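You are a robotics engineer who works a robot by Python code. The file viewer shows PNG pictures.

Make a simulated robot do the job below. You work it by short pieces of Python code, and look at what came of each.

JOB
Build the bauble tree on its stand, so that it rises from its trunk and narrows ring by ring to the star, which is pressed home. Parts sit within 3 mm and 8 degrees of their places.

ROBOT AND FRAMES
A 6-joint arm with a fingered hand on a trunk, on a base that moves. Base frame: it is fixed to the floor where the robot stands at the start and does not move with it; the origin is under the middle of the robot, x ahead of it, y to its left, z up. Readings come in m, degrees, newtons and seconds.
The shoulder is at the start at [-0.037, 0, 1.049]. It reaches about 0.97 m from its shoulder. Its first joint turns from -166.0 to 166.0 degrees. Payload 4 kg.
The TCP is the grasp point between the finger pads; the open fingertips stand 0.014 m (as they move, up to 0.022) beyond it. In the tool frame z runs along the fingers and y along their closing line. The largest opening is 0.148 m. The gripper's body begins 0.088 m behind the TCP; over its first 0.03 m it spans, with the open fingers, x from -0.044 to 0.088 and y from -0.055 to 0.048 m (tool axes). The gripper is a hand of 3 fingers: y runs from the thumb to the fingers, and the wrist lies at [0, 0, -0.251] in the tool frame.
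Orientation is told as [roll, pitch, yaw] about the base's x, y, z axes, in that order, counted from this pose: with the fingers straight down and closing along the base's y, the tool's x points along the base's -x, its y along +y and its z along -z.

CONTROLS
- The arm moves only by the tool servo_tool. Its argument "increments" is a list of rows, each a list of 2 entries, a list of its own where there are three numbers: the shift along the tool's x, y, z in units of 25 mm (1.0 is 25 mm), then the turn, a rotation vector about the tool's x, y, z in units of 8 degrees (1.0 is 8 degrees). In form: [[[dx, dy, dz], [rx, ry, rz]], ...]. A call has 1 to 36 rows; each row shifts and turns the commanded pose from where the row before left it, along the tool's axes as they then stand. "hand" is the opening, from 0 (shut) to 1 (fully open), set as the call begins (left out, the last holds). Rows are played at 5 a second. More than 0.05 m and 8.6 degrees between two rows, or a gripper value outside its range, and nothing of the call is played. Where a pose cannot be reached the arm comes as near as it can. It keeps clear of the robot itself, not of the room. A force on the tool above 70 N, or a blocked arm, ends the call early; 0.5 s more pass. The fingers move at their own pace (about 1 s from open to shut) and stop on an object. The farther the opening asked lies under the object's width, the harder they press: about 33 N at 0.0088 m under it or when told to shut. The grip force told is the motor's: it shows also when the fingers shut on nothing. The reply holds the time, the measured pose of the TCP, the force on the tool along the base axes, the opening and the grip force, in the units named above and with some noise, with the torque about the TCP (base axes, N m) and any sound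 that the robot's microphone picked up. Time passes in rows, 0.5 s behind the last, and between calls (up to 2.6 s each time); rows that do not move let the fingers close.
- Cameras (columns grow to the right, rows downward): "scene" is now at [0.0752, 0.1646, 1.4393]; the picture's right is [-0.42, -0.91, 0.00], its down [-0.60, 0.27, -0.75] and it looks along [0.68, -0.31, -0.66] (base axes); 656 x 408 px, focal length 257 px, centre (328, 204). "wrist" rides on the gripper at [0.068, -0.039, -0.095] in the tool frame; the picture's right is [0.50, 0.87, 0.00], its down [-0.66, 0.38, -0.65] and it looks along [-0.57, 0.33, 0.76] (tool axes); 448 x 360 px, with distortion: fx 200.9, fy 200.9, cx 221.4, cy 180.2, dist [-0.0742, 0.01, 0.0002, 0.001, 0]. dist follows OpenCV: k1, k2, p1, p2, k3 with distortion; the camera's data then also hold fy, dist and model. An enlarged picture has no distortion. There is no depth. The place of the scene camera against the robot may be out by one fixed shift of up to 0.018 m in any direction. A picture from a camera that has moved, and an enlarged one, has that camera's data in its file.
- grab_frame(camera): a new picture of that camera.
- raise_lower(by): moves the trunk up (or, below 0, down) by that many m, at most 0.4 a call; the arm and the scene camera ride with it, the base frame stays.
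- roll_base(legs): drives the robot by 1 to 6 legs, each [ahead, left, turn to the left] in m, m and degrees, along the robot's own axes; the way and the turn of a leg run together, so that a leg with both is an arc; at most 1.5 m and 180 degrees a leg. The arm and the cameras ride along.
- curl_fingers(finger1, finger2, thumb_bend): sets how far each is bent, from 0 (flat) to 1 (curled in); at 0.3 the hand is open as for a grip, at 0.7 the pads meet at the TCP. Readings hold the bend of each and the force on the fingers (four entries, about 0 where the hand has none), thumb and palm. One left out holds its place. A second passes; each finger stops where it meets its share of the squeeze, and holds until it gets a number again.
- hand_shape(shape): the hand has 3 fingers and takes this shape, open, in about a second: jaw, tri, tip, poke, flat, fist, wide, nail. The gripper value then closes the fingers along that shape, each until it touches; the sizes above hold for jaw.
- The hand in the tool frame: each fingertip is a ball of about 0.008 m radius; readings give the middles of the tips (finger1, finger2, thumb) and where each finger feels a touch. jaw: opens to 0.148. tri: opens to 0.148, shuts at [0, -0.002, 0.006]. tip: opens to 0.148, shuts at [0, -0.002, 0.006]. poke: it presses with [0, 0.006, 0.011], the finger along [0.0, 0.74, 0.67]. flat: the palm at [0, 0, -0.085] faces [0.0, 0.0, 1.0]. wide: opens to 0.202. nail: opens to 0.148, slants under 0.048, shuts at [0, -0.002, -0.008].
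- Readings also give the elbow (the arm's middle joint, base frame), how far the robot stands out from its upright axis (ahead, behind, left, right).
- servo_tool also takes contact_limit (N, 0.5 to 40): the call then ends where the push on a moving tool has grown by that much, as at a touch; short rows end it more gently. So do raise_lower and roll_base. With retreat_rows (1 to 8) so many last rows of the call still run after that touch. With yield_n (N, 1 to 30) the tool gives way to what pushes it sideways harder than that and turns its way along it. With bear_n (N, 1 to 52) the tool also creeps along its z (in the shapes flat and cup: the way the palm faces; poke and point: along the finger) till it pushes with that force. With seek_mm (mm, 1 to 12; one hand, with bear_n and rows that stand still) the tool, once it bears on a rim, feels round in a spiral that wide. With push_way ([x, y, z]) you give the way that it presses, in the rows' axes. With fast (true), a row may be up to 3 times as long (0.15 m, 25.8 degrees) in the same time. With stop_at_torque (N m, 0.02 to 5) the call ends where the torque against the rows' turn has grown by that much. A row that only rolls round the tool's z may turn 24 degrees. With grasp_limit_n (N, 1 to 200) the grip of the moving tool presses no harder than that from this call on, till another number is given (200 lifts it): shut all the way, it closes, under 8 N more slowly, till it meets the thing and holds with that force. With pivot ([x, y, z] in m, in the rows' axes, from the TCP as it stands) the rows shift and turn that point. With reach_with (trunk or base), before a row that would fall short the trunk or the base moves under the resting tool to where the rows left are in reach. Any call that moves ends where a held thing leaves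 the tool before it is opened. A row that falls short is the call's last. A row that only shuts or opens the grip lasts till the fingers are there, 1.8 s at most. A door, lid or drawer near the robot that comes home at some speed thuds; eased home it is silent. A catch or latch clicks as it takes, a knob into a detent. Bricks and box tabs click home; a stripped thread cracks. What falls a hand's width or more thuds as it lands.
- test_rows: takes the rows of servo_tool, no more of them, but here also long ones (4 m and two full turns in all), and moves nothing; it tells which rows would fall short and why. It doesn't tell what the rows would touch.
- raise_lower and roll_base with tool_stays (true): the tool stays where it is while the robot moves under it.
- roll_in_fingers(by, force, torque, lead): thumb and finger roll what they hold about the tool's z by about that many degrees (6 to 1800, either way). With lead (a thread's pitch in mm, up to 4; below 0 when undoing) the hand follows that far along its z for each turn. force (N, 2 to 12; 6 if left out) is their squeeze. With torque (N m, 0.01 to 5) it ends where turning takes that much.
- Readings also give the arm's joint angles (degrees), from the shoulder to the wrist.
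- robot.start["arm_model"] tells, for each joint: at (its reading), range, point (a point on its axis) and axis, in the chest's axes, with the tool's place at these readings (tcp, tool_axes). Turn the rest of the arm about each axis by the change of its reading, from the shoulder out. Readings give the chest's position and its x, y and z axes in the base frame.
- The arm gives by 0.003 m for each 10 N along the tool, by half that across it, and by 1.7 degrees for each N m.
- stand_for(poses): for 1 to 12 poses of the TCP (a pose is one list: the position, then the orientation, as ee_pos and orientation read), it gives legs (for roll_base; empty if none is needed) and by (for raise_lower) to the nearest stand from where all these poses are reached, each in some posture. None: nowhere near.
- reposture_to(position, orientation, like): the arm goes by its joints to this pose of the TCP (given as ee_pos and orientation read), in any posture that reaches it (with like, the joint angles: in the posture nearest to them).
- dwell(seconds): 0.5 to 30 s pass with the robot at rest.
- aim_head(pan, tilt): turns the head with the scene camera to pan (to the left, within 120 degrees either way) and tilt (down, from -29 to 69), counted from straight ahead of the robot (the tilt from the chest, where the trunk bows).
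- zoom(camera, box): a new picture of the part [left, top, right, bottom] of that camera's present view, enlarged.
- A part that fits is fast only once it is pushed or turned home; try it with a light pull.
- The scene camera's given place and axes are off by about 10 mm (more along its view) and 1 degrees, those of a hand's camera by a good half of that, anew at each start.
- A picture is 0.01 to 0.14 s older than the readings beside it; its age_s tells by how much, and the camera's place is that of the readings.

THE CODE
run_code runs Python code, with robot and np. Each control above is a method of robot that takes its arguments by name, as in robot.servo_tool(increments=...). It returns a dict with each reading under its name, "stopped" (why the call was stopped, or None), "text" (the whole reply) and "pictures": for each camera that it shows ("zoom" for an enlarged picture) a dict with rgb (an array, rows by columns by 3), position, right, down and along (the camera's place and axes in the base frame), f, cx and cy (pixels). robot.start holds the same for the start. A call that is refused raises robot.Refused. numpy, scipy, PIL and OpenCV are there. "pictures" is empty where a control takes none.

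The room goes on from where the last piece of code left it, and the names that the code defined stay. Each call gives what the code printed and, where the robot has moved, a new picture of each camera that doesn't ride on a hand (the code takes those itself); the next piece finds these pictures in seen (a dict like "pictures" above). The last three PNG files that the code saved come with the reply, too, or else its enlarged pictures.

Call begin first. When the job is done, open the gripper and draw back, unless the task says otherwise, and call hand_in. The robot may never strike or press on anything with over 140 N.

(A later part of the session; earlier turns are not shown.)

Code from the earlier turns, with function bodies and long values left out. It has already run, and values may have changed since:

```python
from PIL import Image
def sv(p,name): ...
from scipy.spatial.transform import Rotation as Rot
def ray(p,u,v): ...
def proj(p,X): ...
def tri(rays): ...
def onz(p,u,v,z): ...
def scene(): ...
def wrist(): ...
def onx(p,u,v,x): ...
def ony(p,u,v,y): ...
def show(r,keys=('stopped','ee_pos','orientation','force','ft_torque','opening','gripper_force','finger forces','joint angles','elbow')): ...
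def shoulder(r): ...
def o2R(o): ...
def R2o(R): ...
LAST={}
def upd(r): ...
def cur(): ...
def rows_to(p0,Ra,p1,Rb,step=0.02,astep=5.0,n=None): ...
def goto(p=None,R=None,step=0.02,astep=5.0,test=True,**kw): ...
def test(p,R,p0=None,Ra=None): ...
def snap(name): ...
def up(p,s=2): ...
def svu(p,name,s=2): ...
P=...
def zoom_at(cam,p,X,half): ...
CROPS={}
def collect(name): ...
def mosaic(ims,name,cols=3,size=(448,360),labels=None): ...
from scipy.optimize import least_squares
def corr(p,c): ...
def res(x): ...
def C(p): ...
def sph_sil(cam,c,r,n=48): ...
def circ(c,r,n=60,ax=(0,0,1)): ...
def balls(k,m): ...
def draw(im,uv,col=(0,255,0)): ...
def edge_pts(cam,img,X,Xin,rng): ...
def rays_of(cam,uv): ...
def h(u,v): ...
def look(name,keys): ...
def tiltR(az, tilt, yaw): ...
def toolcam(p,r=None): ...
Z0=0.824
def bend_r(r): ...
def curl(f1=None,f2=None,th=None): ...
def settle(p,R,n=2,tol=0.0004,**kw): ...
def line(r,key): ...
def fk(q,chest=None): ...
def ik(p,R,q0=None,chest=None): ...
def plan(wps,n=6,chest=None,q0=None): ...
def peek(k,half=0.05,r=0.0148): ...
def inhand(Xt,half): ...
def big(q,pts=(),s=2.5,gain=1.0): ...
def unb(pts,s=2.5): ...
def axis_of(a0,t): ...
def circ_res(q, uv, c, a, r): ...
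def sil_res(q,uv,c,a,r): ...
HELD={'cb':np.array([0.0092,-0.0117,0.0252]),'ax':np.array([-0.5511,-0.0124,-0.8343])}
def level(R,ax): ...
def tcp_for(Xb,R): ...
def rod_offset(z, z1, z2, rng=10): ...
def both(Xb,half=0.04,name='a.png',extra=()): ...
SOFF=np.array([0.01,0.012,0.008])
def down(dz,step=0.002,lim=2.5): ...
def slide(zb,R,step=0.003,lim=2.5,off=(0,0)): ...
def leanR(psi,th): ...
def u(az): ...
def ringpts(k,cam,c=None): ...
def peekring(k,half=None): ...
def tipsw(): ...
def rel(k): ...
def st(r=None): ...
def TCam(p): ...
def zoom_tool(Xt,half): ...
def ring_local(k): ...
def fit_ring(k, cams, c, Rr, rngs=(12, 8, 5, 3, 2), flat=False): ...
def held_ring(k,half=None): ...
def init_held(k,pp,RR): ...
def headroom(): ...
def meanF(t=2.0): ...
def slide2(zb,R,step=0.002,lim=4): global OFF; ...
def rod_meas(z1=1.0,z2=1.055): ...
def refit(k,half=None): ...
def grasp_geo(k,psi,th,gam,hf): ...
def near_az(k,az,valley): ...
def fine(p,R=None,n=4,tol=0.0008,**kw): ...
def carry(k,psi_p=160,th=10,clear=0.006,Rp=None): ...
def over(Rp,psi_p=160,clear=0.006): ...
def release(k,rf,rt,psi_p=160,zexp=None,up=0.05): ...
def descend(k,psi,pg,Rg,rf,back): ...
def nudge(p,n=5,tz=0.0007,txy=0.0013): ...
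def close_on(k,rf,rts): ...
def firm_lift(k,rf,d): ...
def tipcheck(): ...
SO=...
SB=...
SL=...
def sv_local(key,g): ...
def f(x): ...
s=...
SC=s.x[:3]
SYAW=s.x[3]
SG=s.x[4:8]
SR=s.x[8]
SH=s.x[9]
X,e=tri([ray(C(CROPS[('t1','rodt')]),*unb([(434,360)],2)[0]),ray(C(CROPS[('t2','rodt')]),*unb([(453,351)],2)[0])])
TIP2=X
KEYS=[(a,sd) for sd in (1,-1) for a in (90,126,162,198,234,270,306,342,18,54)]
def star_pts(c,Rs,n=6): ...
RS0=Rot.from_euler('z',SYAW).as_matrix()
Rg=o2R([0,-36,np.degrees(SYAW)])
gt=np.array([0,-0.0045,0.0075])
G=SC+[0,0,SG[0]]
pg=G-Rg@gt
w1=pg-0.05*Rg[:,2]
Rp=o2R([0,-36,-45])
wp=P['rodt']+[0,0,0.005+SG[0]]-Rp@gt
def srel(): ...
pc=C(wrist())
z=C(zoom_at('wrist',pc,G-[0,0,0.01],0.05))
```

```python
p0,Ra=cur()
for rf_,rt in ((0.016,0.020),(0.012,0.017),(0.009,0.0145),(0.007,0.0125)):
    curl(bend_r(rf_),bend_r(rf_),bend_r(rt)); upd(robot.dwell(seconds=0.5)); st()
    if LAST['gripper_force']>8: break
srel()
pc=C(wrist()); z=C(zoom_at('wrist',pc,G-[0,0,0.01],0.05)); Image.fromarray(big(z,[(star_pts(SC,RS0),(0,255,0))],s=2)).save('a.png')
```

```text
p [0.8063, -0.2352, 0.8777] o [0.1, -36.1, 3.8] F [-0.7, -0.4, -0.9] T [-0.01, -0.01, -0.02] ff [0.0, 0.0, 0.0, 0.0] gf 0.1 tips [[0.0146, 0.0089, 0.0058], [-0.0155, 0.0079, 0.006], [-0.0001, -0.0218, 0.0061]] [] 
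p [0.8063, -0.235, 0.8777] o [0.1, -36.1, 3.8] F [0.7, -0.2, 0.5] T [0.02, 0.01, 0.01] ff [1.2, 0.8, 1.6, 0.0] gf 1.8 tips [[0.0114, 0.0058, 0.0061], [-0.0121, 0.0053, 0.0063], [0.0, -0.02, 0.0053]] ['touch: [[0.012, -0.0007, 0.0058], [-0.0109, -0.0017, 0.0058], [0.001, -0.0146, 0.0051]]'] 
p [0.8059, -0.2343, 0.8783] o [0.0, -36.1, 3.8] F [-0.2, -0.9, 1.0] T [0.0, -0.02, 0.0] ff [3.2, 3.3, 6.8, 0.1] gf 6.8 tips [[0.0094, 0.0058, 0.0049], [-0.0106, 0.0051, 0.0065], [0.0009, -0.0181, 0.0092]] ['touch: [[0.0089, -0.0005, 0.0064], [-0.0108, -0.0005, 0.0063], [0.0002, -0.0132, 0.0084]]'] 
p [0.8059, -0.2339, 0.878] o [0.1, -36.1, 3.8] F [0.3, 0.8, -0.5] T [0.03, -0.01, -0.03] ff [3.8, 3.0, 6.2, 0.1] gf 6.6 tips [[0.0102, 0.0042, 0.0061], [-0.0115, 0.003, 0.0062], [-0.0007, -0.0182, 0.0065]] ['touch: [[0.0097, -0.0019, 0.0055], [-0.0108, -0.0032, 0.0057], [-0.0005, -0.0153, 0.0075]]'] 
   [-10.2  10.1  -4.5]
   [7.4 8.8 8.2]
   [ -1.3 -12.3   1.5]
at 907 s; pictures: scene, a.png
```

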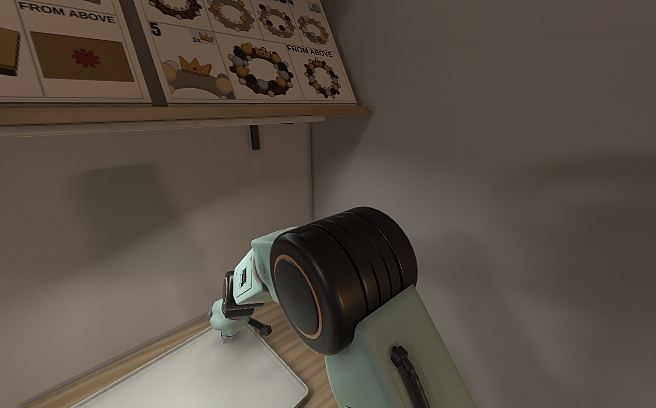

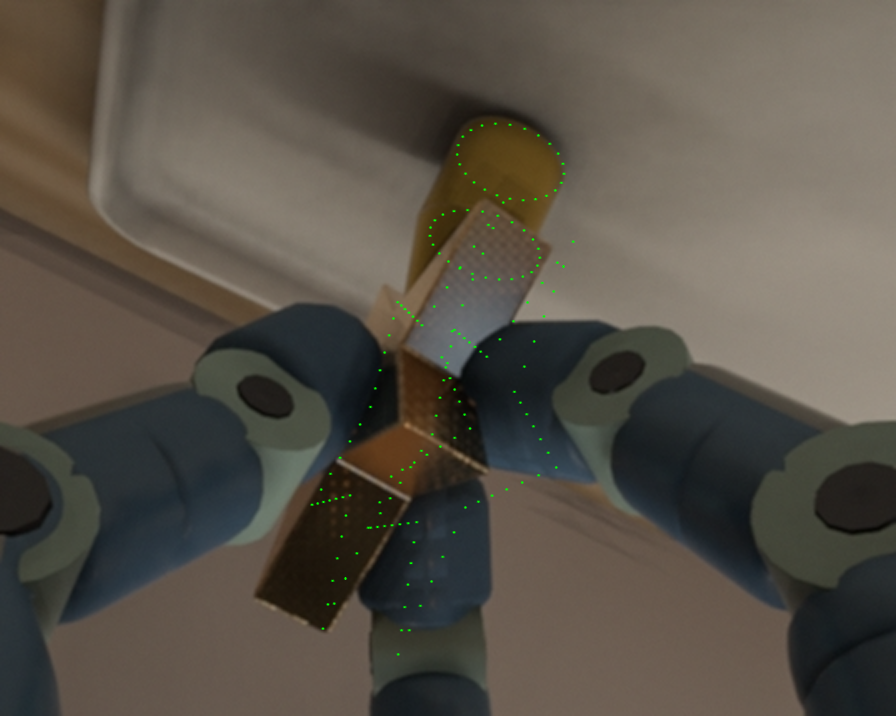

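```python
p0,Ra=cur(); goto(p0+[0,0,0.006],step=0.001); upd(robot.dwell(seconds=3)); st()
qs1=zoom_tool(gt+Rg.T@[0,0,-0.008],0.04)
upd(robot.dwell(seconds=6)); st()
qs2=zoom_tool(gt+Rg.T@[0,0,-0.008],0.04)
print(np.abs(qs1['rgb'].astype(float)-qs2['rgb']).mean())
Image.fromarray(big(qs2,s=3,gain=1.7)).save('a.png')
```

```text
p [0.8066, -0.2336, 0.8837] o [0.2, -36.1, 3.8] F [0.2, 0.4, 0.1] T [0.05, 0.0, -0.01] ff [2.9, 3.6, 5.1, 0.0] gf 6.3 tips [[0.0119, 0.0017, 0.0054], [-0.0046, 0.0034, 0.004], [0.0003, -0.0185, 0.0086]] ['touch: [[0.0108, -0.0037, 0.0113], [-0.0048, -0.0013, 0.01], [0.0001, -0.0159, 0.0081]]'] 
p [0.8066, -0.2336, 0.8838] o [0.2, -36.1, 3.8] F [0.2, 0.8, 0.2] T [0.03, 0.01, 0.03] ff [2.9, 3.5, 5.3, 0.0] gf 5.8 tips [[0.0119, 0.0017, 0.0054], [-0.0046, 0.0034, 0.004], [0.0003, -0.0185, 0.0086]] ['touch: [[0.0102, -0.0025, 0.0109], [-0.0039, -0.0009, 0.0105], [0.0001, -0.0164, 0.0082]]'] 
2.805435704309657
at 918 s; pictures: scene, a.png
```

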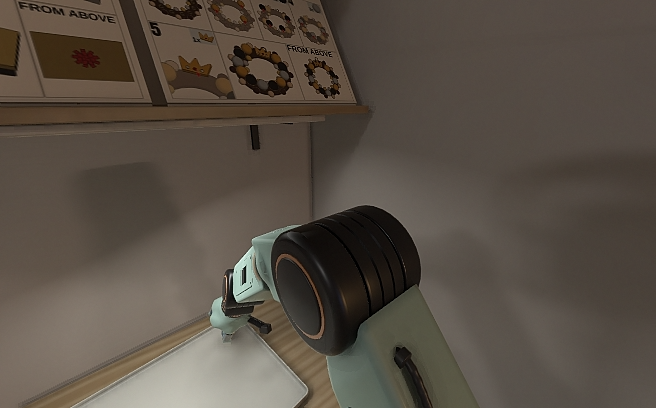

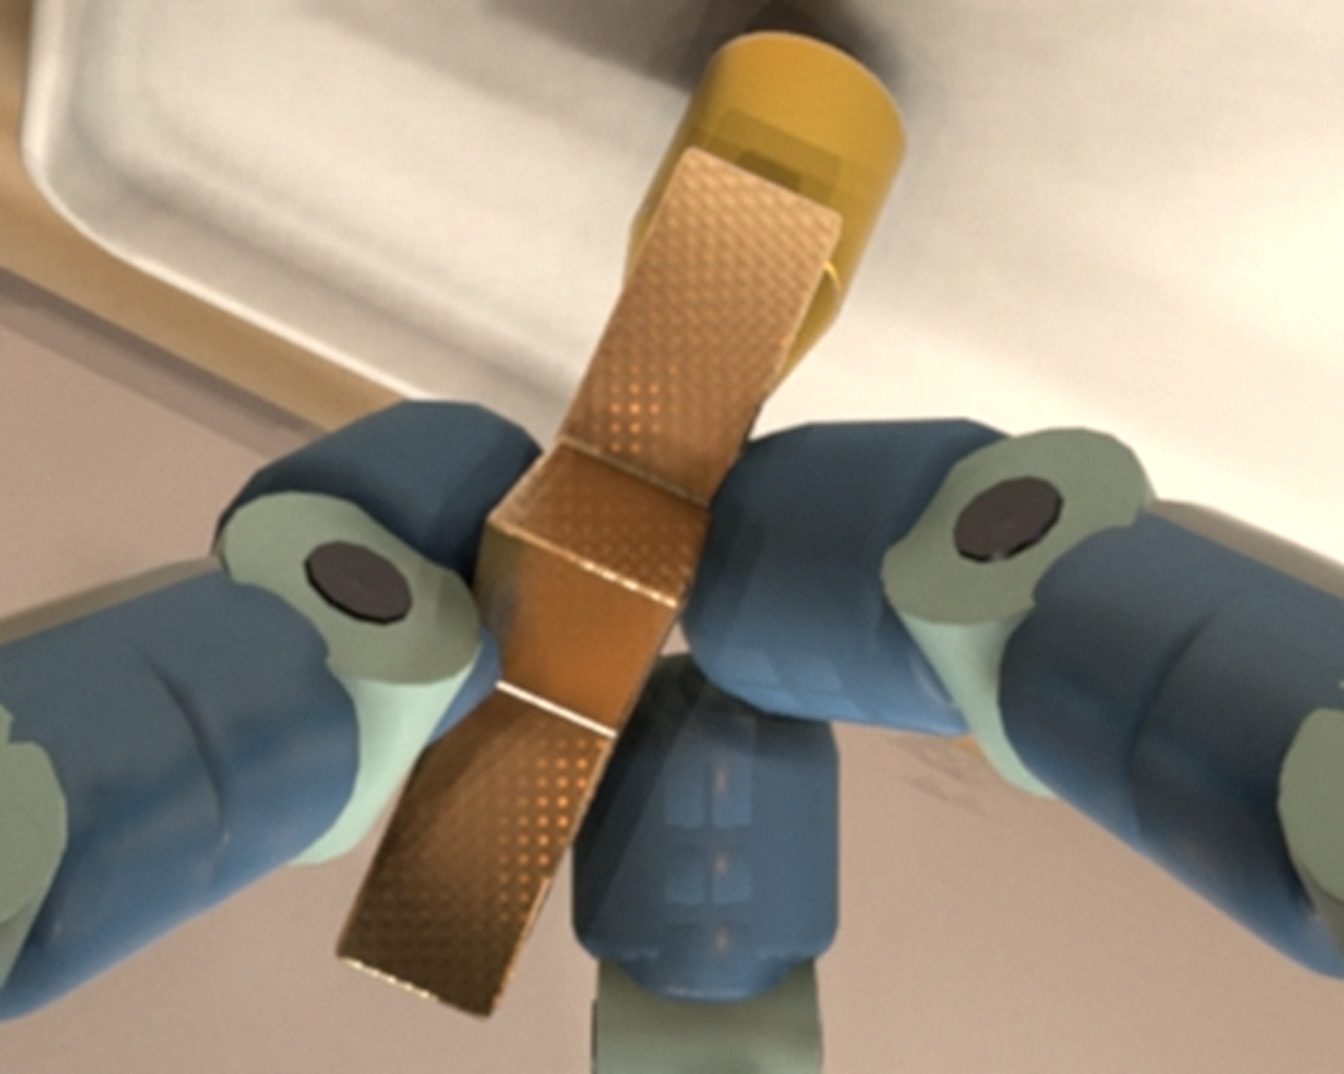

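```python
def fit_star(q,V,arc,sil,c0,R0_,s_=3):
    def f(x):
        c=c0+x[:3]; Rs=Rot.from_rotvec(x[3:6]).as_matrix()@R0_; sc=((c-q['position'])@q['along'])/q['f']*1000; out=[]
        for key,uv in V.items(): out+=list((proj(q,c+Rs@sv_local(key,SG))[0]-unb([uv],s_)[0])*sc)
        if arc: out+=list(circ_res(q,unb(arc,s_),c,Rs[:,2],SR))
        if sil: out+=list(sil_res(q,unb(sil,s_),c,Rs[:,2],SR))
        return np.array(out)
    s=least_squares(f,np.zeros(6),x_scale=[1e-3]*3+[0.02]*3)
    print('rms',s.fun.std(),'sd',np.sqrt(np.diag(np.linalg.inv(s.jac.T@s.jac)))*s.fun.std()*np.array([1000]*3+[57.3]*3))
    return c0+s.x[:3],Rot.from_rotvec(s.x[3:6]).as_matrix()@R0_
V={(234,-1):(688,148),(234,1):(842,215),(198,-1):(560,437),(198,1):(708,497),(162,-1):(490,520),(162,1):(676,603),(126,-1):(498,684),(126,1):(616,735),(90,-1):(336,955),(90,1):(492,1016)}
c0=Ra.T@(SC-p0);R0_=Ra.T@RS0
cs,Rs=fit_star(qs2,V,[(715,58),(745,37),(780,32),(830,45),(875,75),(903,120)],[(690,110),(640,215),(900,170),(848,290)],c0,R0_)
print(c0,cs,'axis',R0_[:,2],Rs[:,2],'normal',Rs[:,1]); pp,RR=cur(); print('world base',pp+RR@cs,'axis',RR@Rs[:,2])
for t in ([0.0102,-0.0025,0.0109],[-0.0039,-0.0009,0.0105],[0.0001,-0.0164,0.0082]): print((Rs.T@(t-cs)-[0,0,SG[0]])*1000)
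Image.fromarray(big(qs2,[(star_pts(cs,Rs),(0,255,0))],s=2,gain=1.6)).save('a.png')
```

```text
rms 0.5909628147241405 sd [0.324  0.2716 0.5729 0.3969 0.488  0.5882]
[ 0.0263 -0.0059  0.0456] [ 0.0289 -0.0051  0.0447] axis [-0.5892  0.0014 -0.808 ] [-0.6108 -0.0879 -0.7869] normal [ 0.1721  0.9553 -0.2404]
world base [ 0.8099 -0.2384  0.8306] axis [ 0.036  -0.0885  0.9954]
[-4.0249  7.4364 -8.1298]
[7.0967 6.6337 0.6563]
[-1.6772 -6.9318  1.3861]
at 918 s; pictures: a.png
```

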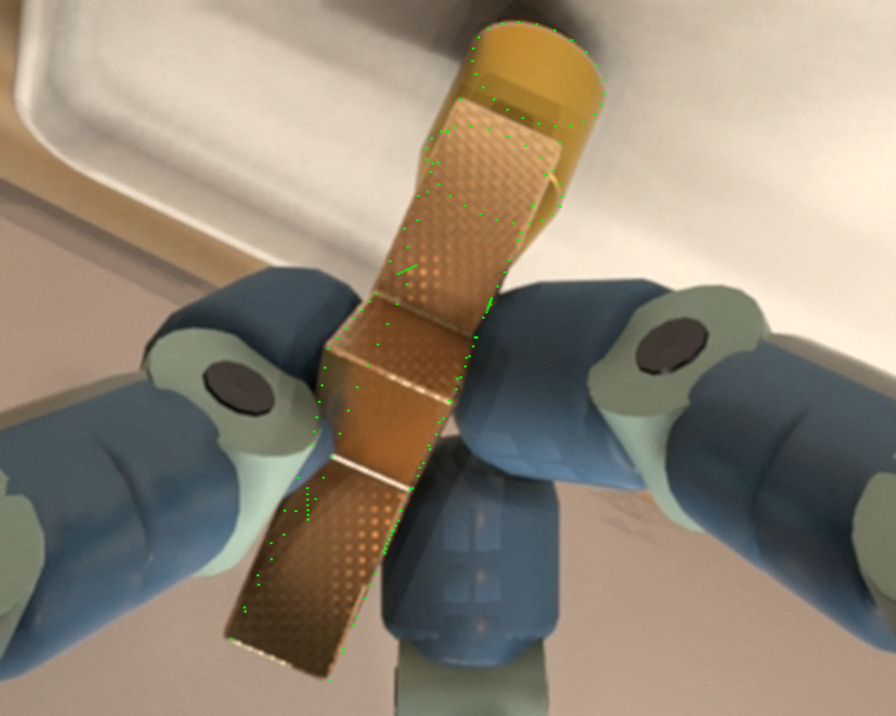

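```python
SG[3]=0.012
ARC=[(715,58),(745,37),(780,32),(830,45),(875,75),(903,120)];SIL=[(690,110),(640,215),(900,170),(848,290)]
cs,Rs=fit_star(qs2,V,ARC,SIL,cs,Rs); print(cs,Rs[:,2])
HELD.clear(); HELD.update(cb=cs,Rr=Rs,ax=Rs[:,2])
ZT=gt+Rg.T@[0,0,-0.008]
def star_view(s=2):
    q=zoom_tool(ZT,0.04); return q,big(q,[(star_pts(HELD['cb'],HELD['Rr']),(0,255,0))],s=s,gain=1.6)
Rp=level(o2R([0,-36,-40]),HELD['ax']); print(R2o(Rp))
w=tcp_for([0.77,-0.21,0.86],Rp); wp=tcp_for(TIP2+[0,0,0.006],Rp)
p0,Ra=cur()
plan([(p0+[0,0,0.03],Ra),(w,Rp),(tcp_for([0.70,-0.33,1.05],Rp),Rp),(wp,Rp)])
goto(p0+[0,0,0.03],step=0.005); goto(w,Rp,step=0.006,astep=3); upd(robot.dwell(seconds=2)); st()
q,im=star_view(); Image.fromarray(im).save('a.png')
```

```text
rms 0.7496649704227859 sd [0.4118 0.3448 0.7266 0.5174 0.6147 0.7394]
[ 0.0288 -0.005   0.0452] [-0.6148 -0.0866 -0.7839]
[ -6.3011 -37.9374 -36.2077]
[ 0.807 -0.234  0.914] q [   3.   18.   97.   15.   18. -110.] err 0.0 min|q5| 14  elbow [ 0.361 -0.227  1.294] wrist [ 0.659 -0.244  1.116]
[ 0.772 -0.199  0.913] q [-15.  22.  93. -53.  47.  -2.] err 0.0 min|q5| 17  elbow [ 0.375 -0.173  1.28 ] wrist [ 0.665 -0.087  1.109]
[ 0.702 -0.319  1.103] q [ -2.  -1.  93. -36.  54. -34.] err 0.0 min|q5| 47  elbow [ 0.251 -0.218  1.348] wrist [ 0.595 -0.207  1.299]
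[ 0.748 -0.471  1.127] q [ 18.  10.  75. -18.  51. -61.] err 0.0 min|q5| 50  elbow [ 0.31  -0.251  1.323] wrist [ 0.64  -0.359  1.323]
p [0.7725, -0.2008, 0.9132] o [-6.0, -37.6, -36.0] F [0.7, 0.3, 0.4] T [0.01, 0.0, 0.01] ff [2.3, 3.3, 5.0, 0.0] gf 5.4 tips [[0.0114, 0.0007, 0.0052], [-0.0046, 0.0034, 0.004], [0.0003, -0.0185, 0.0086]] ['touch: [[0.0096, -0.0041, 0.0077], [-0.0055, -0.0015, 0.0097], [0.0001, -0.016, 0.0079]]']
at 925 s; pictures: scene, a.png
```

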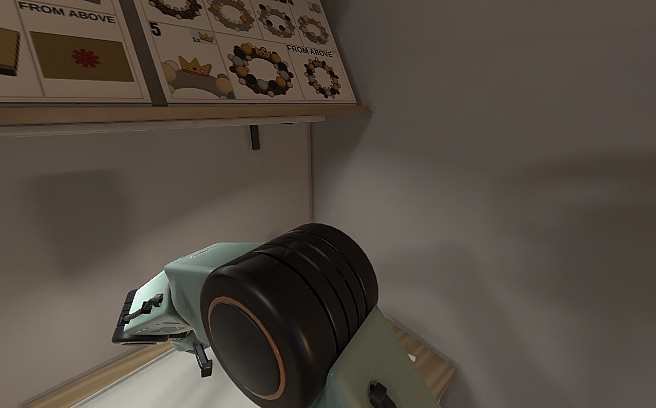

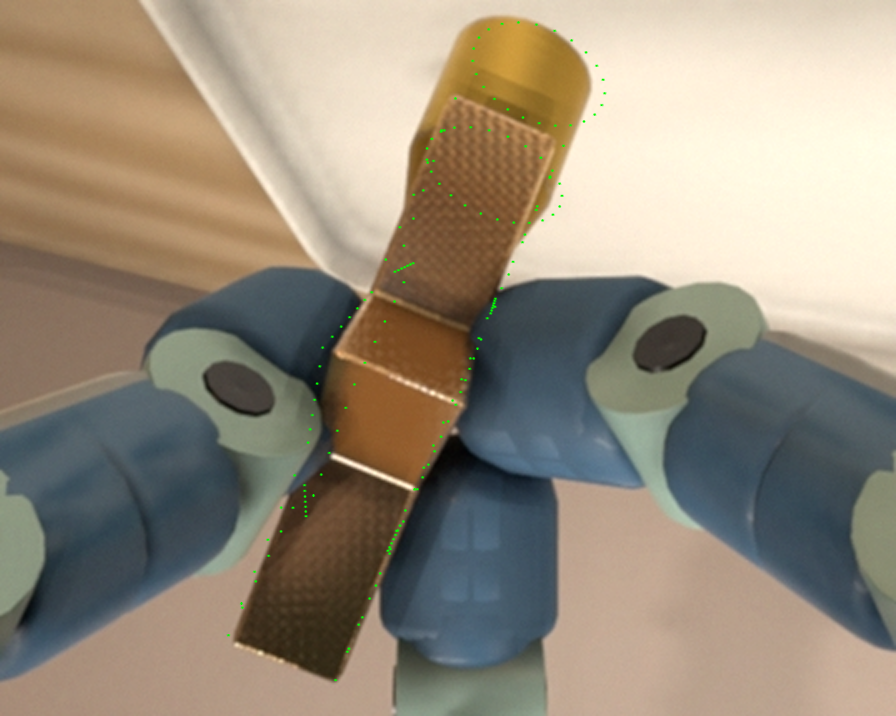

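```python
SG[3]=0.011
P['rodt']=np.array([0.7452,-0.4812,1.0677])
w1=tcp_for([0.72,-0.30,1.06],Rp); w2=tcp_for(P['rodt']+0.03*u(135)+[0,0,0.012],Rp)
plan([(w1,Rp),(w2,Rp)])
goto(w1,Rp,step=0.008); st(); goto(w2,Rp,step=0.006); upd(robot.dwell(seconds=1.5)); st()
qs3=zoom_tool(ZT,0.04); Image.fromarray(big(qs3,s=3,gain=1.9)).save('a.png')
robot.aim_head(pan=-42,tilt=25)
```

```text
[ 0.722 -0.289  1.113] q [ -6.   3.  88. -37.  58. -32.] err 0.0 min|q5| 48  elbow [ 0.271 -0.214  1.341] wrist [ 0.615 -0.177  1.309]
[ 0.726 -0.449  1.132] q [ 16.   5.  81. -20.  51. -58.] err 0.0 min|q5| 51  elbow [ 0.285 -0.24   1.335] wrist [ 0.619 -0.337  1.329]
p [0.7212, -0.2872, 1.1142] o [-6.5, -38.0, -36.0] F [0.5, 0.2, -0.3] T [-0.01, -0.03, 0.03] ff [2.3, 3.2, 5.0, 0.1] gf 5.4 tips [[0.0114, 0.0007, 0.0052], [-0.0046, 0.0034, 0.004], [0.0003, -0.0185, 0.0086]] ['touch: [[0.0105, -0.0038, 0.0077], [-0.0046, -0.0021, 0.0084], [0.0003, -0.015, 0.0089]]'] 
p [0.7247, -0.4514, 1.1316] o [-6.6, -38.1, -36.5] F [0.4, -0.5, -0.8] T [0.0, -0.01, 0.02] ff [2.2, 3.3, 5.1, 0.0] gf 5.4 tips [[0.0114, 0.0007, 0.0052], [-0.0046, 0.0034, 0.004], [0.0003, -0.0185, 0.0086]] ['touch: [[0.0105, -0.0039, 0.0083], [-0.0052, -0.0024, 0.0078], [0.0002, -0.0161, 0.0081]]']
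at 939 s; pictures: scene, a.png
```

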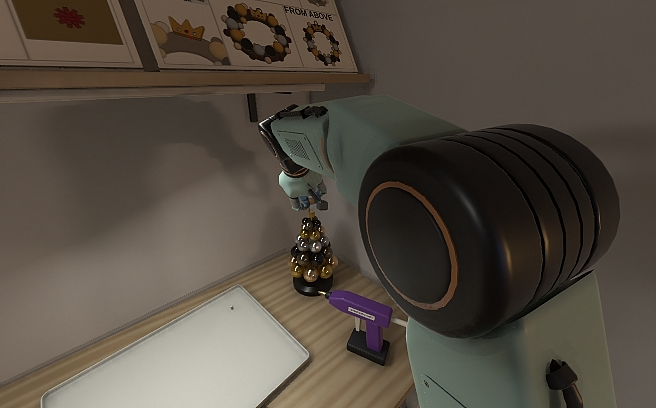

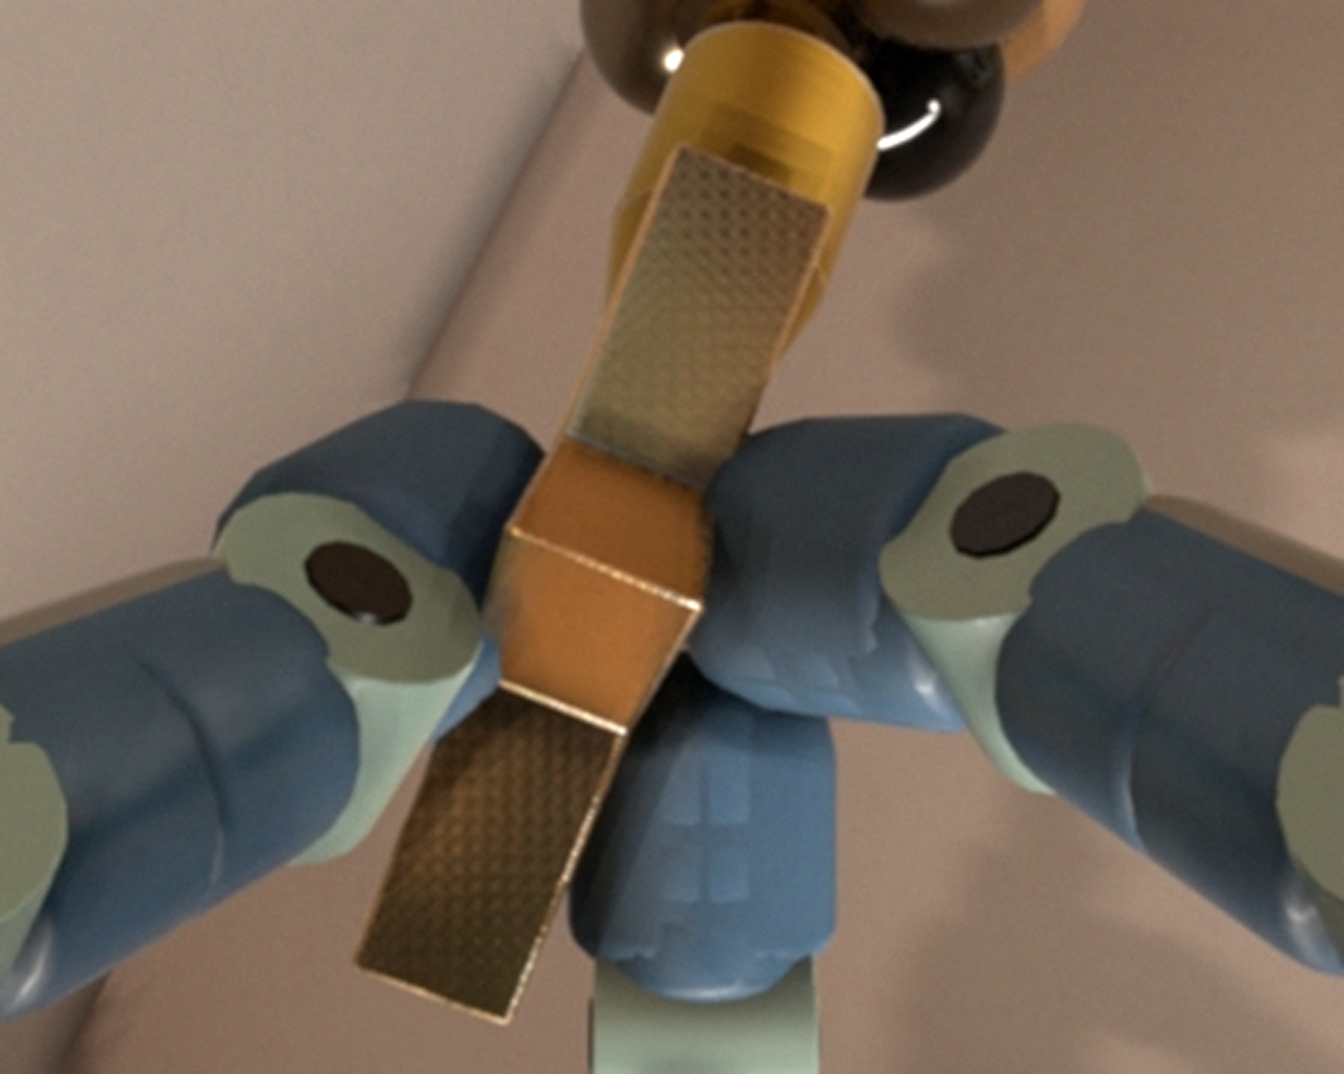

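```python
V={(234,-1):(678,146),(234,1):(829,209),(198,-1):(565,435),(198,1):(703,492),(162,-1):(509,527),(162,1):(700,604),(126,-1):(501,684),(126,1):(625,734),(90,-1):(355,964),(90,1):(507,1023)}
ARC=[(690,47),(720,26),(755,21),(805,33),(850,62),(880,105)];SIL=[(668,90),(620,200),(876,160),(832,258)]
cs,Rs=fit_star(qs3,V,ARC,SIL,cs,Rs); print(cs,Rs[:,2],Rs[:,1])
for key,uv in V.items(): print(key,((proj(qs3,cs+Rs@sv_local(key,SG))[0]+0.5)*3-0.5-uv).round(0),end=' ')
HELD.update(cb=cs,Rr=Rs,ax=Rs[:,2]); Rp=level(Rp,HELD['ax'])
s=scene(); peg=zoom_at('scene',s,SC+SOFF,0.05)
w=tcp_for(P['rodt']+[0,0,0.007],Rp); print('wrist',w-0.251*Rp[:,2]); goto(w,Rp,step=0.003,contact_limit=2.5); upd(robot.dwell(seconds=0.5)); fine(w,n=2,tol=0.001,contact_limit=2.5)
pp,RR=cur(); print('over',((pp+RR@HELD['cb']-P['rodt'])*1000).round(1))
def tipviews():
    upd(robot.dwell(seconds=0.5)); q=zoom_tool(HELD['cb']+HELD['ax']*0.002,0.028); pp,RR=cur()
    rod=(np.array([P['rodt']-[0,0,d] for d in np.arange(0,0.015,0.002)])-pp)@RR
    im=big(q,[(star_pts(HELD['cb'],HELD['Rr']),(0,255,0)),(rod,(255,0,0)),([HELD['cb']-HELD['ax']*d for d in np.arange(0,0.02,0.002)],(0,200,255))],s=2,gain=1.6)
    s=scene(); zs=zoom_at('scene',s,P['rodt']+SOFF+[0,0,0.01],0.04)
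    return im,big(zs,s=1.5,gain=1.5)
a,b=tipviews(); Image.fromarray(a).save('a.png'); Image.fromarray(b).save('b.png'); sv(peg,'c.png')
```

```text
rms 0.5540887946904272 sd [0.301  0.2524 0.5388 0.3816 0.4449 0.5505]
[ 0.0285 -0.0074  0.0452] [-0.5994 -0.0452 -0.7992] [ 0.173   0.9675 -0.1845]
(234, -1) [ 0. -3.] (234, 1) [ 0. -3.] (198, -1) [-2.  5.] (198, 1) [13.  9.] (162, -1) [3. 3.] (162, 1) [-1. -0.] (126, -1) [-27. -13.] (126, 1) [ 2. -4.] (90, -1) [6. 3.] (90, 1) [ 5. -0.] wrist [ 0.6387 -0.3671  1.3282]
over [0.4 0.3 6.6]
at 943 s; pictures: scene, a.png, b.png, c.png
```

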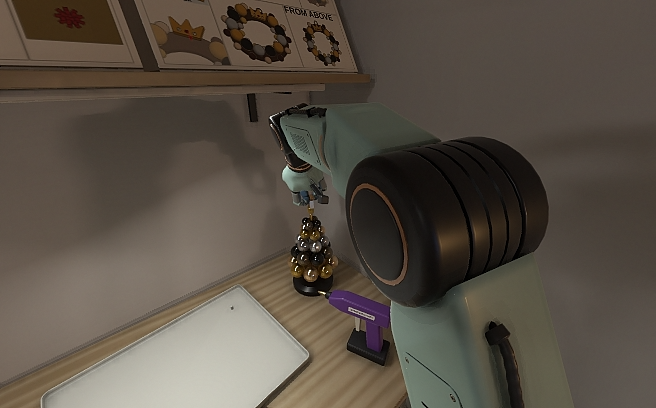

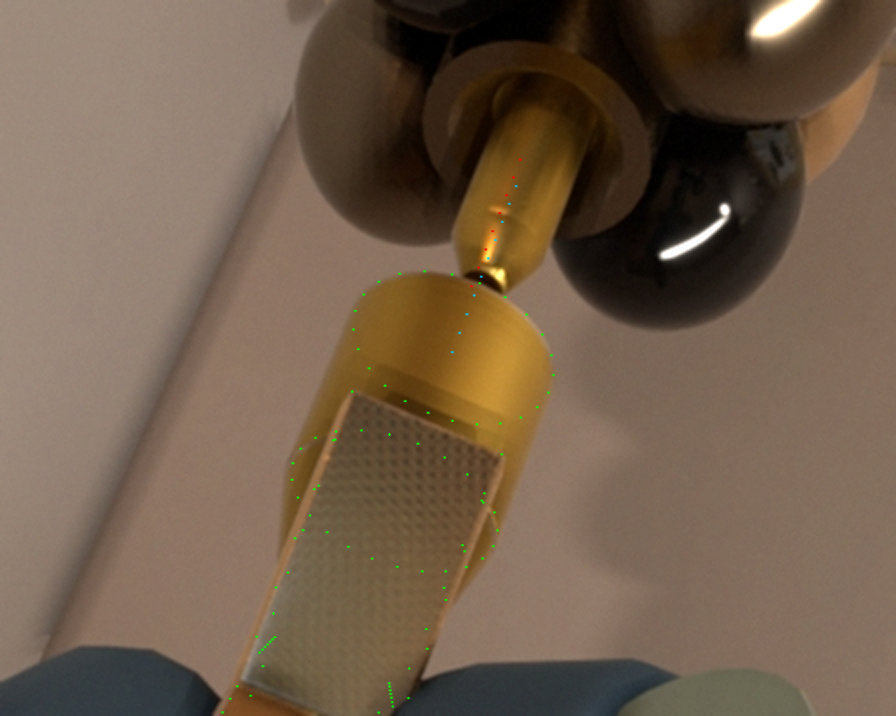

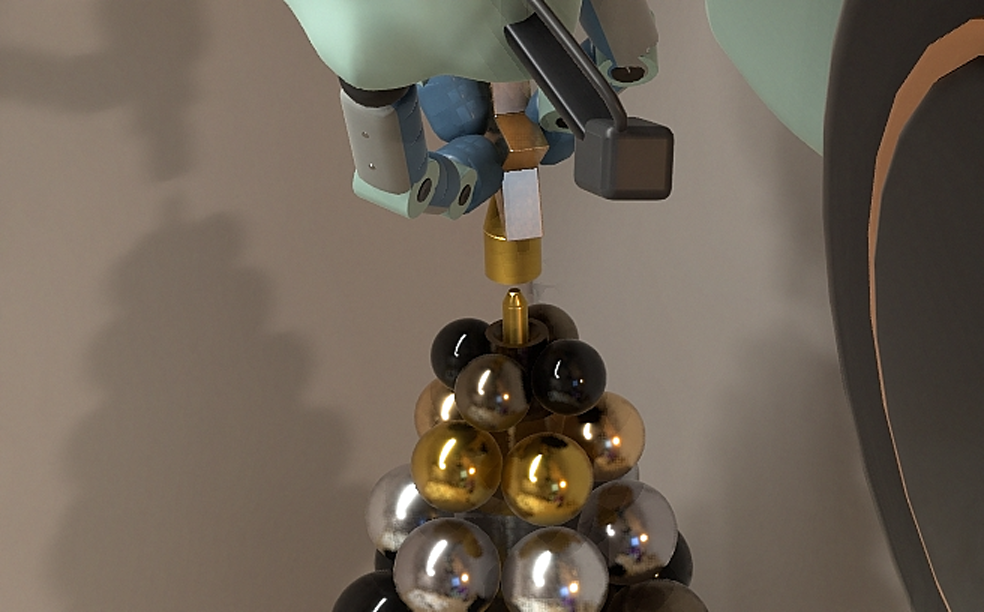

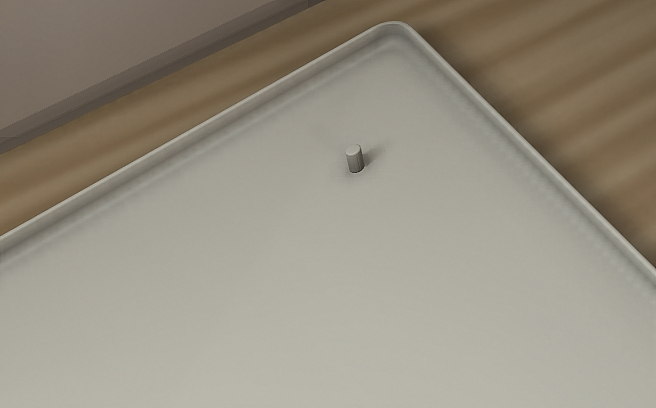

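```python
OFF=np.array([-0.0003,0.0008])
for zb in (1.068,1.063,1.058):
    s_=slide(zb,Rp,step=0.0007,lim=2.5,off=OFF)
    if s_: break
st(); a,b=tipviews(); Image.fromarray(a).save('a.png'); Image.fromarray(b).save('b.png')
```

```text
rel [-1.1  0.1  0. ] z 1.0677 ax [ 0.001 -0.002] F [0.3, -0.2, 0.0] T [0.02, -0.01, 0.02] ff [2.4, 3.4, 0.0]
rel [-0.4 -0.2 -3.6] z 1.0641 ax [ 0.    -0.001] F [-0.6, 0.1, 0.3] T [-0.01, -0.02, -0.06] ff [2.3, 3.3, 0.0]
rel [  0.1   0.8 -11.6] z 1.0561 ax [ 0.004 -0.002] F [0.3, 0.3, -0.9] T [0.0, 0.03, -0.01] ff [2.4, 3.3, 0.0]
p [0.7485, -0.4701, 1.109] o [-3.3, -36.6, -38.0] F [0.3, 0.3, -0.9] T [0.0, 0.03, -0.01] ff [2.4, 3.3, 5.4, 0.0] gf 5.7 tips [[0.0114, 0.0007, 0.0052], [-0.0036, 0.0032, 0.0036], [0.0003, -0.0185, 0.0086]] ['touch: [[0.01, -0.0038, 0.0076], [-0.0046, -0.0017, 0.0079], [-0.0006, -0.0156, 0.0085]]']
at 951 s; pictures: scene, a.png, b.png
```

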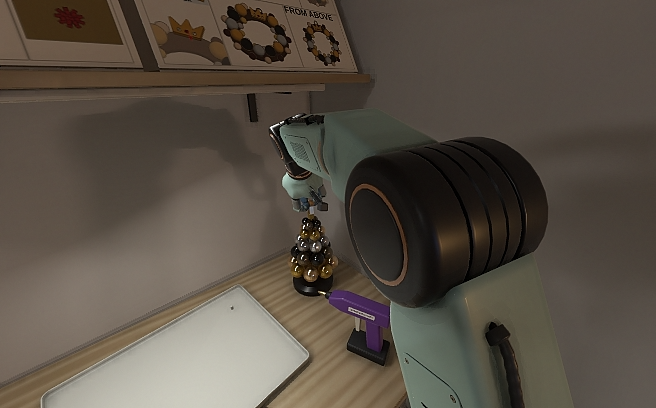

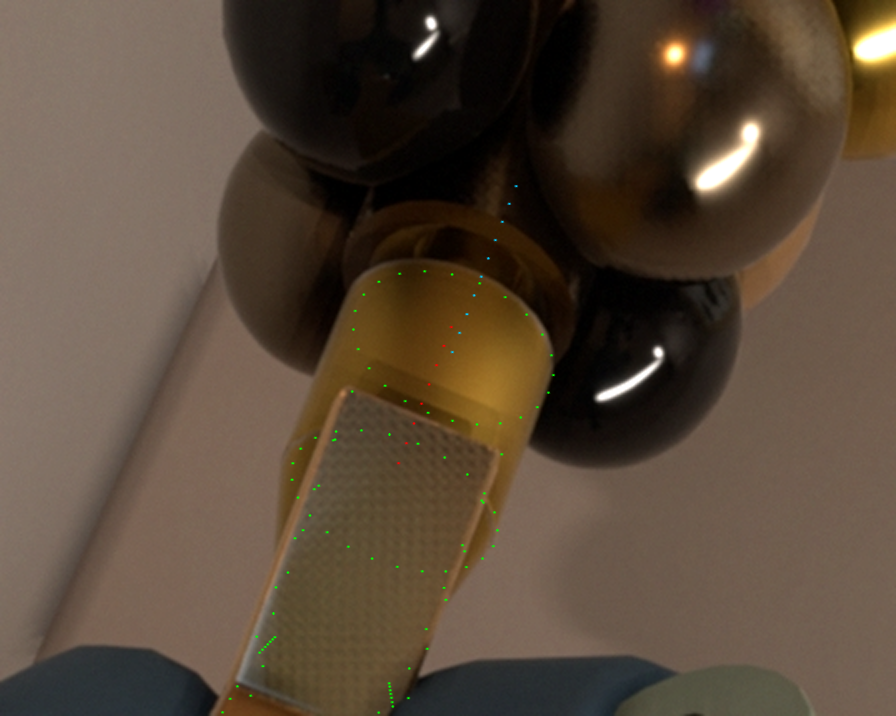

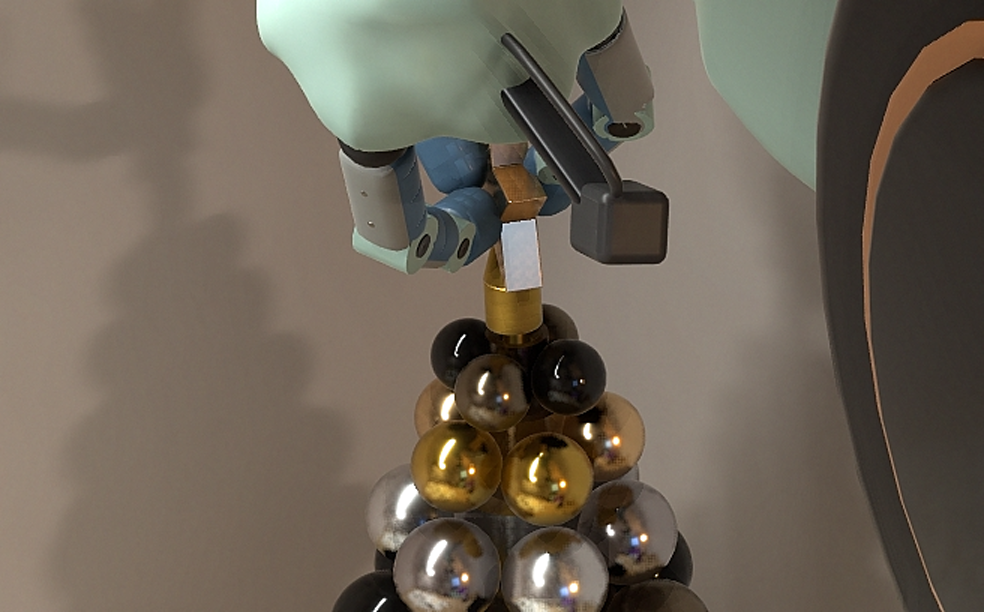

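```python
p0,Ra=cur()
r=upd(robot.servo_tool(increments=rows_to(p0,Ra,p0-[0,0,0.006],Ra,0.0005),contact_limit=4)); print(r['text'])
upd(robot.dwell(seconds=1)); st(); pp,RR=cur(); print('base z',(pp+RR@HELD['cb'])[2])
a,b=tipviews(); Image.fromarray(a).save('a.png'); Image.fromarray(b).save('b.png')
```

```text
time_s: 953.9
ee_pos: [0.7484, -0.4707, 1.1077]
orientation: [-3.3, -36.7, -37.9]
force: [-1.0, 1.4, 2.3]
ft_torque: [-0.02, 0.02, -0.02]
opening: 0.0075
gripper_force: 6.0
shape: fingers
bend: [0.7, 0.72, 0.67]
finger forces: [2.9, 4.0, 0.0, 0.0, 5.6, 0.0]
fingertips: [[0.0114, 0.0007, 0.0052], [-0.0036, 0.0032, 0.0036], [0.0003, -0.0185, 0.0086]]
touch: [[0.0096, -0.0034, 0.0084], [-0.0042, -0.0019, 0.0089], [0.0001, -0.0161, 0.0085]]
joint angles: [19.3, 10.2, 0.0, 77.5, -15.1, 48.7, -61.9]
elbow: [0.3116, -0.253, 1.322]
joints allow a turn about the tool's z of: [230.0, -110.0]
trunk travel left (down, up): [-0.137, 0.179]
robot x, y, heading: [0.1804, -0.2184, -0.1]
stands out: [0.601, 0.317, 0.37, 0.288]
chest position: [0.1128, -0.2195, 0.9936]
chest axes: [[0.9797, 0.0017, -0.2004], [-0.0018, 1.0, -0.0002], [0.2004, 0.0006, 0.9797]]
head pan, tilt: [-42.1, 24.9]
heard: snap
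stopped in row 13: the force on the tool changed by as much as was asked; the commanded pose now lies on the row's line, as far along as the tool got
p [0.7484, -0.4707, 1.1078] o [-3.3, -36.7, -37.9] F [-1.0, 1.1, 2.3] T [-0.01, 0.01, 0.0] ff [2.8, 4.0, 5.8, 0.0] gf 6.4 tips [[0.0114, 0.0007, 0.0052], [-0.0036, 0.0032, 0.0036], [0.0003, -0.0185, 0.0086]] ['touch: [[0.0094, -0.0044, 0.009], [-0.0036, -0.0014, 0.009], [0.0001, -0.0163, 0.0076]]'] 
base z 1.0549240969170008
at 955 s; pictures: scene, a.png, b.png
```

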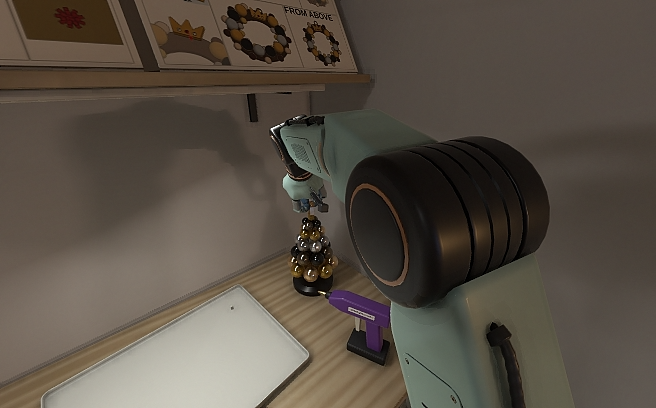

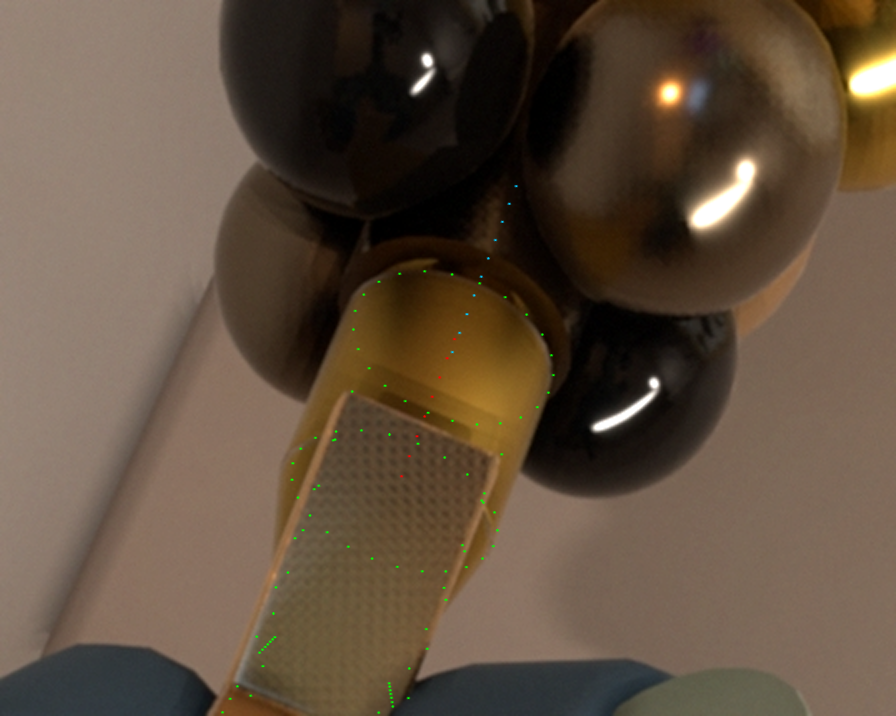

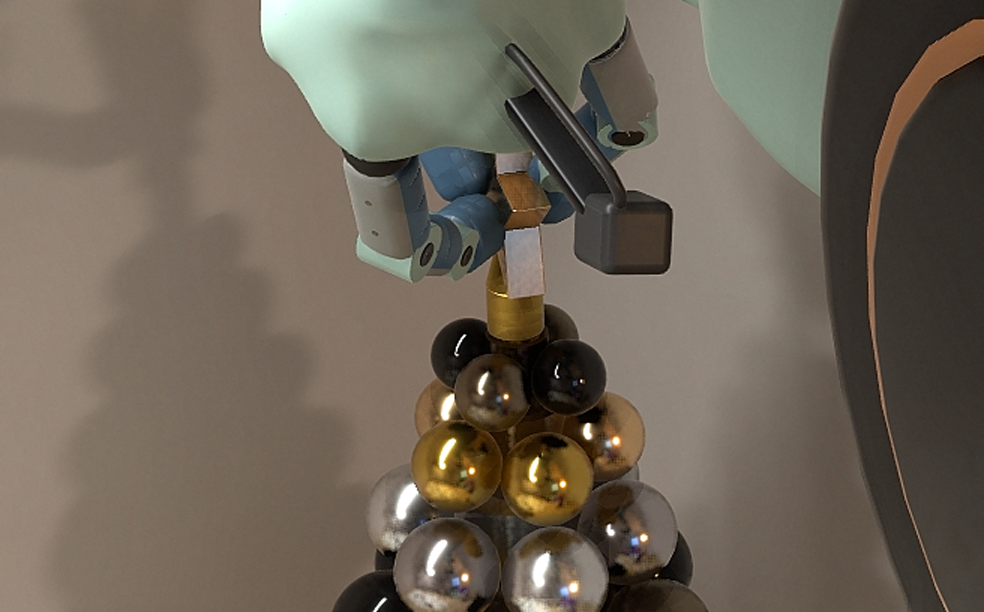

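```python
p0,Ra=cur()
r=upd(robot.servo_tool(increments=rows_to(p0,Ra,p0-[0,0,0.004],Ra,0.0004),contact_limit=4)); print(r['stopped'],line(r,'heard')); upd(robot.dwell(seconds=1)); st()
for i in range(8):
    p1,Ra=cur(); r=upd(robot.servo_tool(increments=rows_to(p1,Ra,p1+[0,0,0.0008],Ra,0.0004))); hd=line(r,'heard')
    upd(robot.dwell(seconds=1)); print(LAST['ee_pos'],LAST['force'],LAST['gripper_force'],hd)
    if LAST['force'][2]<-2 or LAST['ee_pos'][2]>p0[2]+0.004: break
a,b=tipviews(); Image.fromarray(a).save('a.png'); Image.fromarray(b).save('b.png')
```

```text
stopped in row 8: the force on the tool changed by as much as was asked; the commanded pose now lies on the row's line, as far along as the tool got []
p [0.7487, -0.4707, 1.1075] o [-3.3, -36.5, -38.1] F [-1.2, 2.1, 0.3] T [0.01, 0.04, 0.0] ff [2.7, 3.8, 5.4, 0.0] gf 6.4 tips [[0.0114, 0.0007, 0.0052], [-0.0036, 0.0032, 0.0036], [0.0003, -0.0185, 0.0086]] ['touch: [[0.0101, -0.0038, 0.0092], [-0.004, -0.0023, 0.0093], [0.0003, -0.0162, 0.0082]]'] 
[0.7488, -0.4701, 1.1086] [-2.4, 1.3, -2.2] 5.2 []
at 961 s; pictures: scene, a.png, b.png
```

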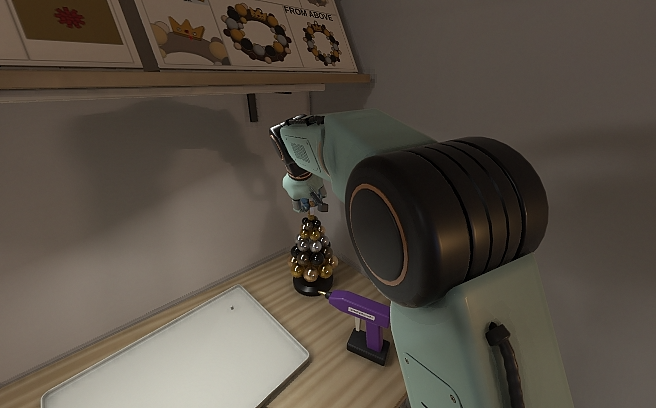

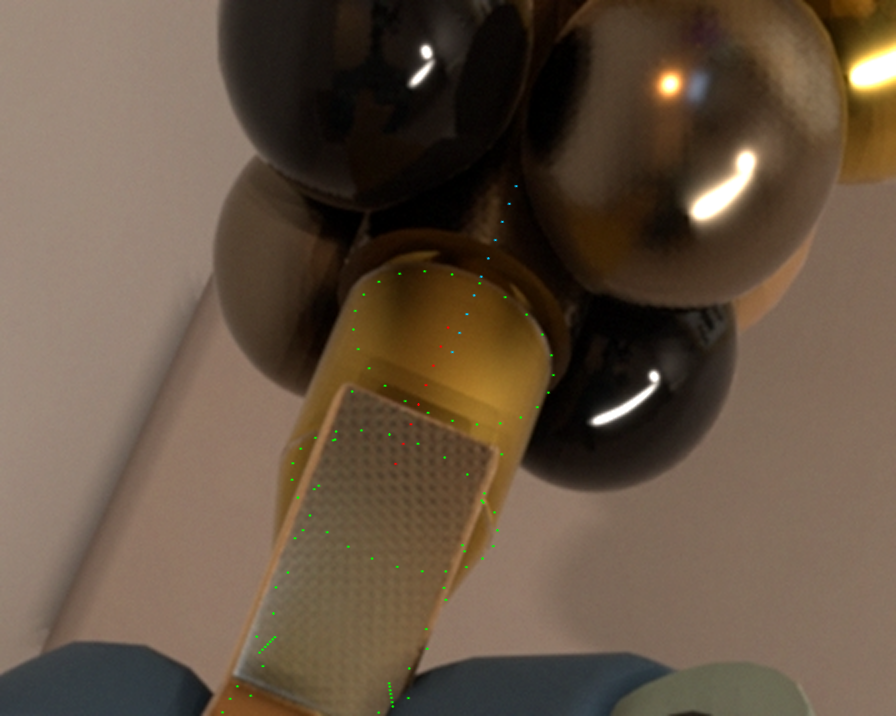

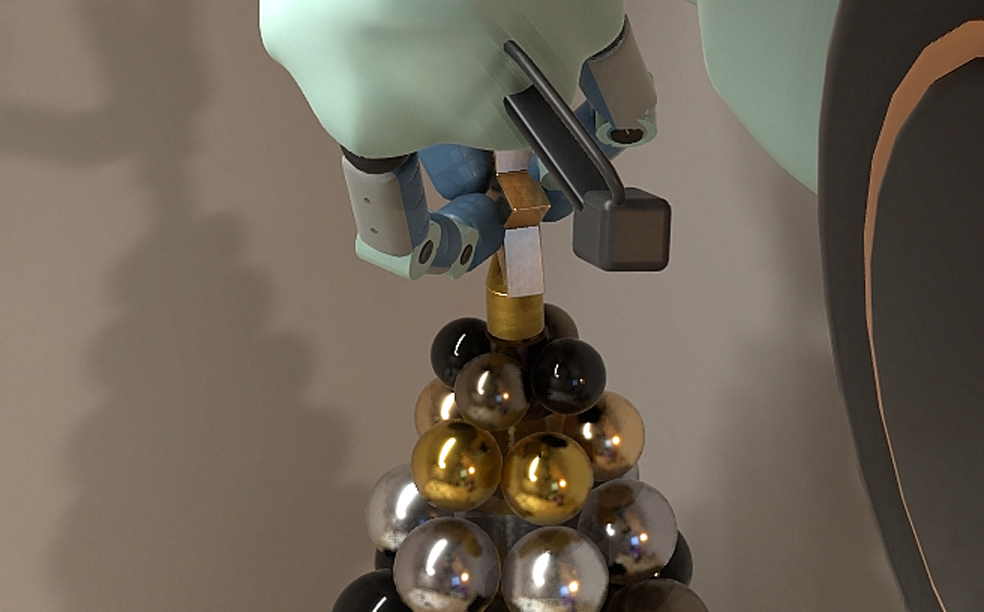

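```python
p1,Ra=cur(); upd(robot.servo_tool(increments=rows_to(p1,Ra,p1-[0,0,0.0007],Ra,0.0004))); st()
curl(bend_r(0.02),bend_r(0.02),bend_r(0.028)); curl(bend_r(0.04),bend_r(0.04),bend_r(0.042)); st()
p1,Ra=cur(); back=-Ra[:,2].copy(); back[2]=0; back/=np.linalg.norm(back)
goto(p1+0.04*back+[0,0,0.015],step=0.004,contact_limit=3); goto(p1+0.13*back+[0,0,0.01],step=0.01); st()
upd(robot.hand_shape(shape='jaw')); st()
goto([0.66,-0.27,0.98],tiltR(-68,55,-98),step=0.012); upd(robot.dwell(seconds=1)); print(LAST['joint angles'])
pc=C(wrist()); svu(pc,'a.png')
```

```text
p [0.7487, -0.47, 1.1086] o [-3.2, -36.5, -38.1] F [-1.5, 1.2, -1.4] T [0.0, 0.02, -0.04] ff [2.6, 3.5, 5.2, 0.0] gf 5.8 tips [[0.0114, 0.0007, 0.0052], [-0.0036, 0.0032, 0.0036], [-0.0001, -0.0195, 0.009]] ['touch: [[0.0102, -0.0049, 0.0078], [-0.0037, -0.0023, 0.008], [-0.0004, -0.0162, 0.008]]'] 
p [0.7479, -0.4699, 1.1084] o [-3.3, -36.7, -38.0] F [-0.2, -1.1, 0.2] T [0.03, 0.0, -0.02] ff [0.0, 0.0, 0.0, 0.0] gf 0.0 tips [[0.0352, 0.0205, 0.0059], [-0.0348, 0.0198, 0.0062], [-0.0004, -0.0423, 0.0058]] [] 
p [0.6543, -0.3819, 1.1201] o [-3.2, -36.8, -38.0] F [-0.6, -0.3, -0.1] T [0.02, 0.0, -0.01] ff [0.0, 0.0, 0.0, 0.0] gf 0.0 tips [[0.0345, 0.0209, 0.0058], [-0.0355, 0.0199, 0.0061], [-0.0004, -0.0423, 0.0058]] [] 
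p [0.6543, -0.3822, 1.12] o [-3.2, -36.8, -38.0] F [0.2, -0.4, -0.4] T [-0.01, 0.0, -0.04] ff [0.0, 0.0, 0.0, 0.0] gf 0.1 tips [[0.07, 0.0402, 0.0061], [-0.0693, 0.04, 0.0063], [0.0006, -0.0803, 0.0068]] [] 
[-19.1, 11.1, 0.0, 108.7, -67.1, 68.1, 65.3]
at 973 s; pictures: scene, a.png
```

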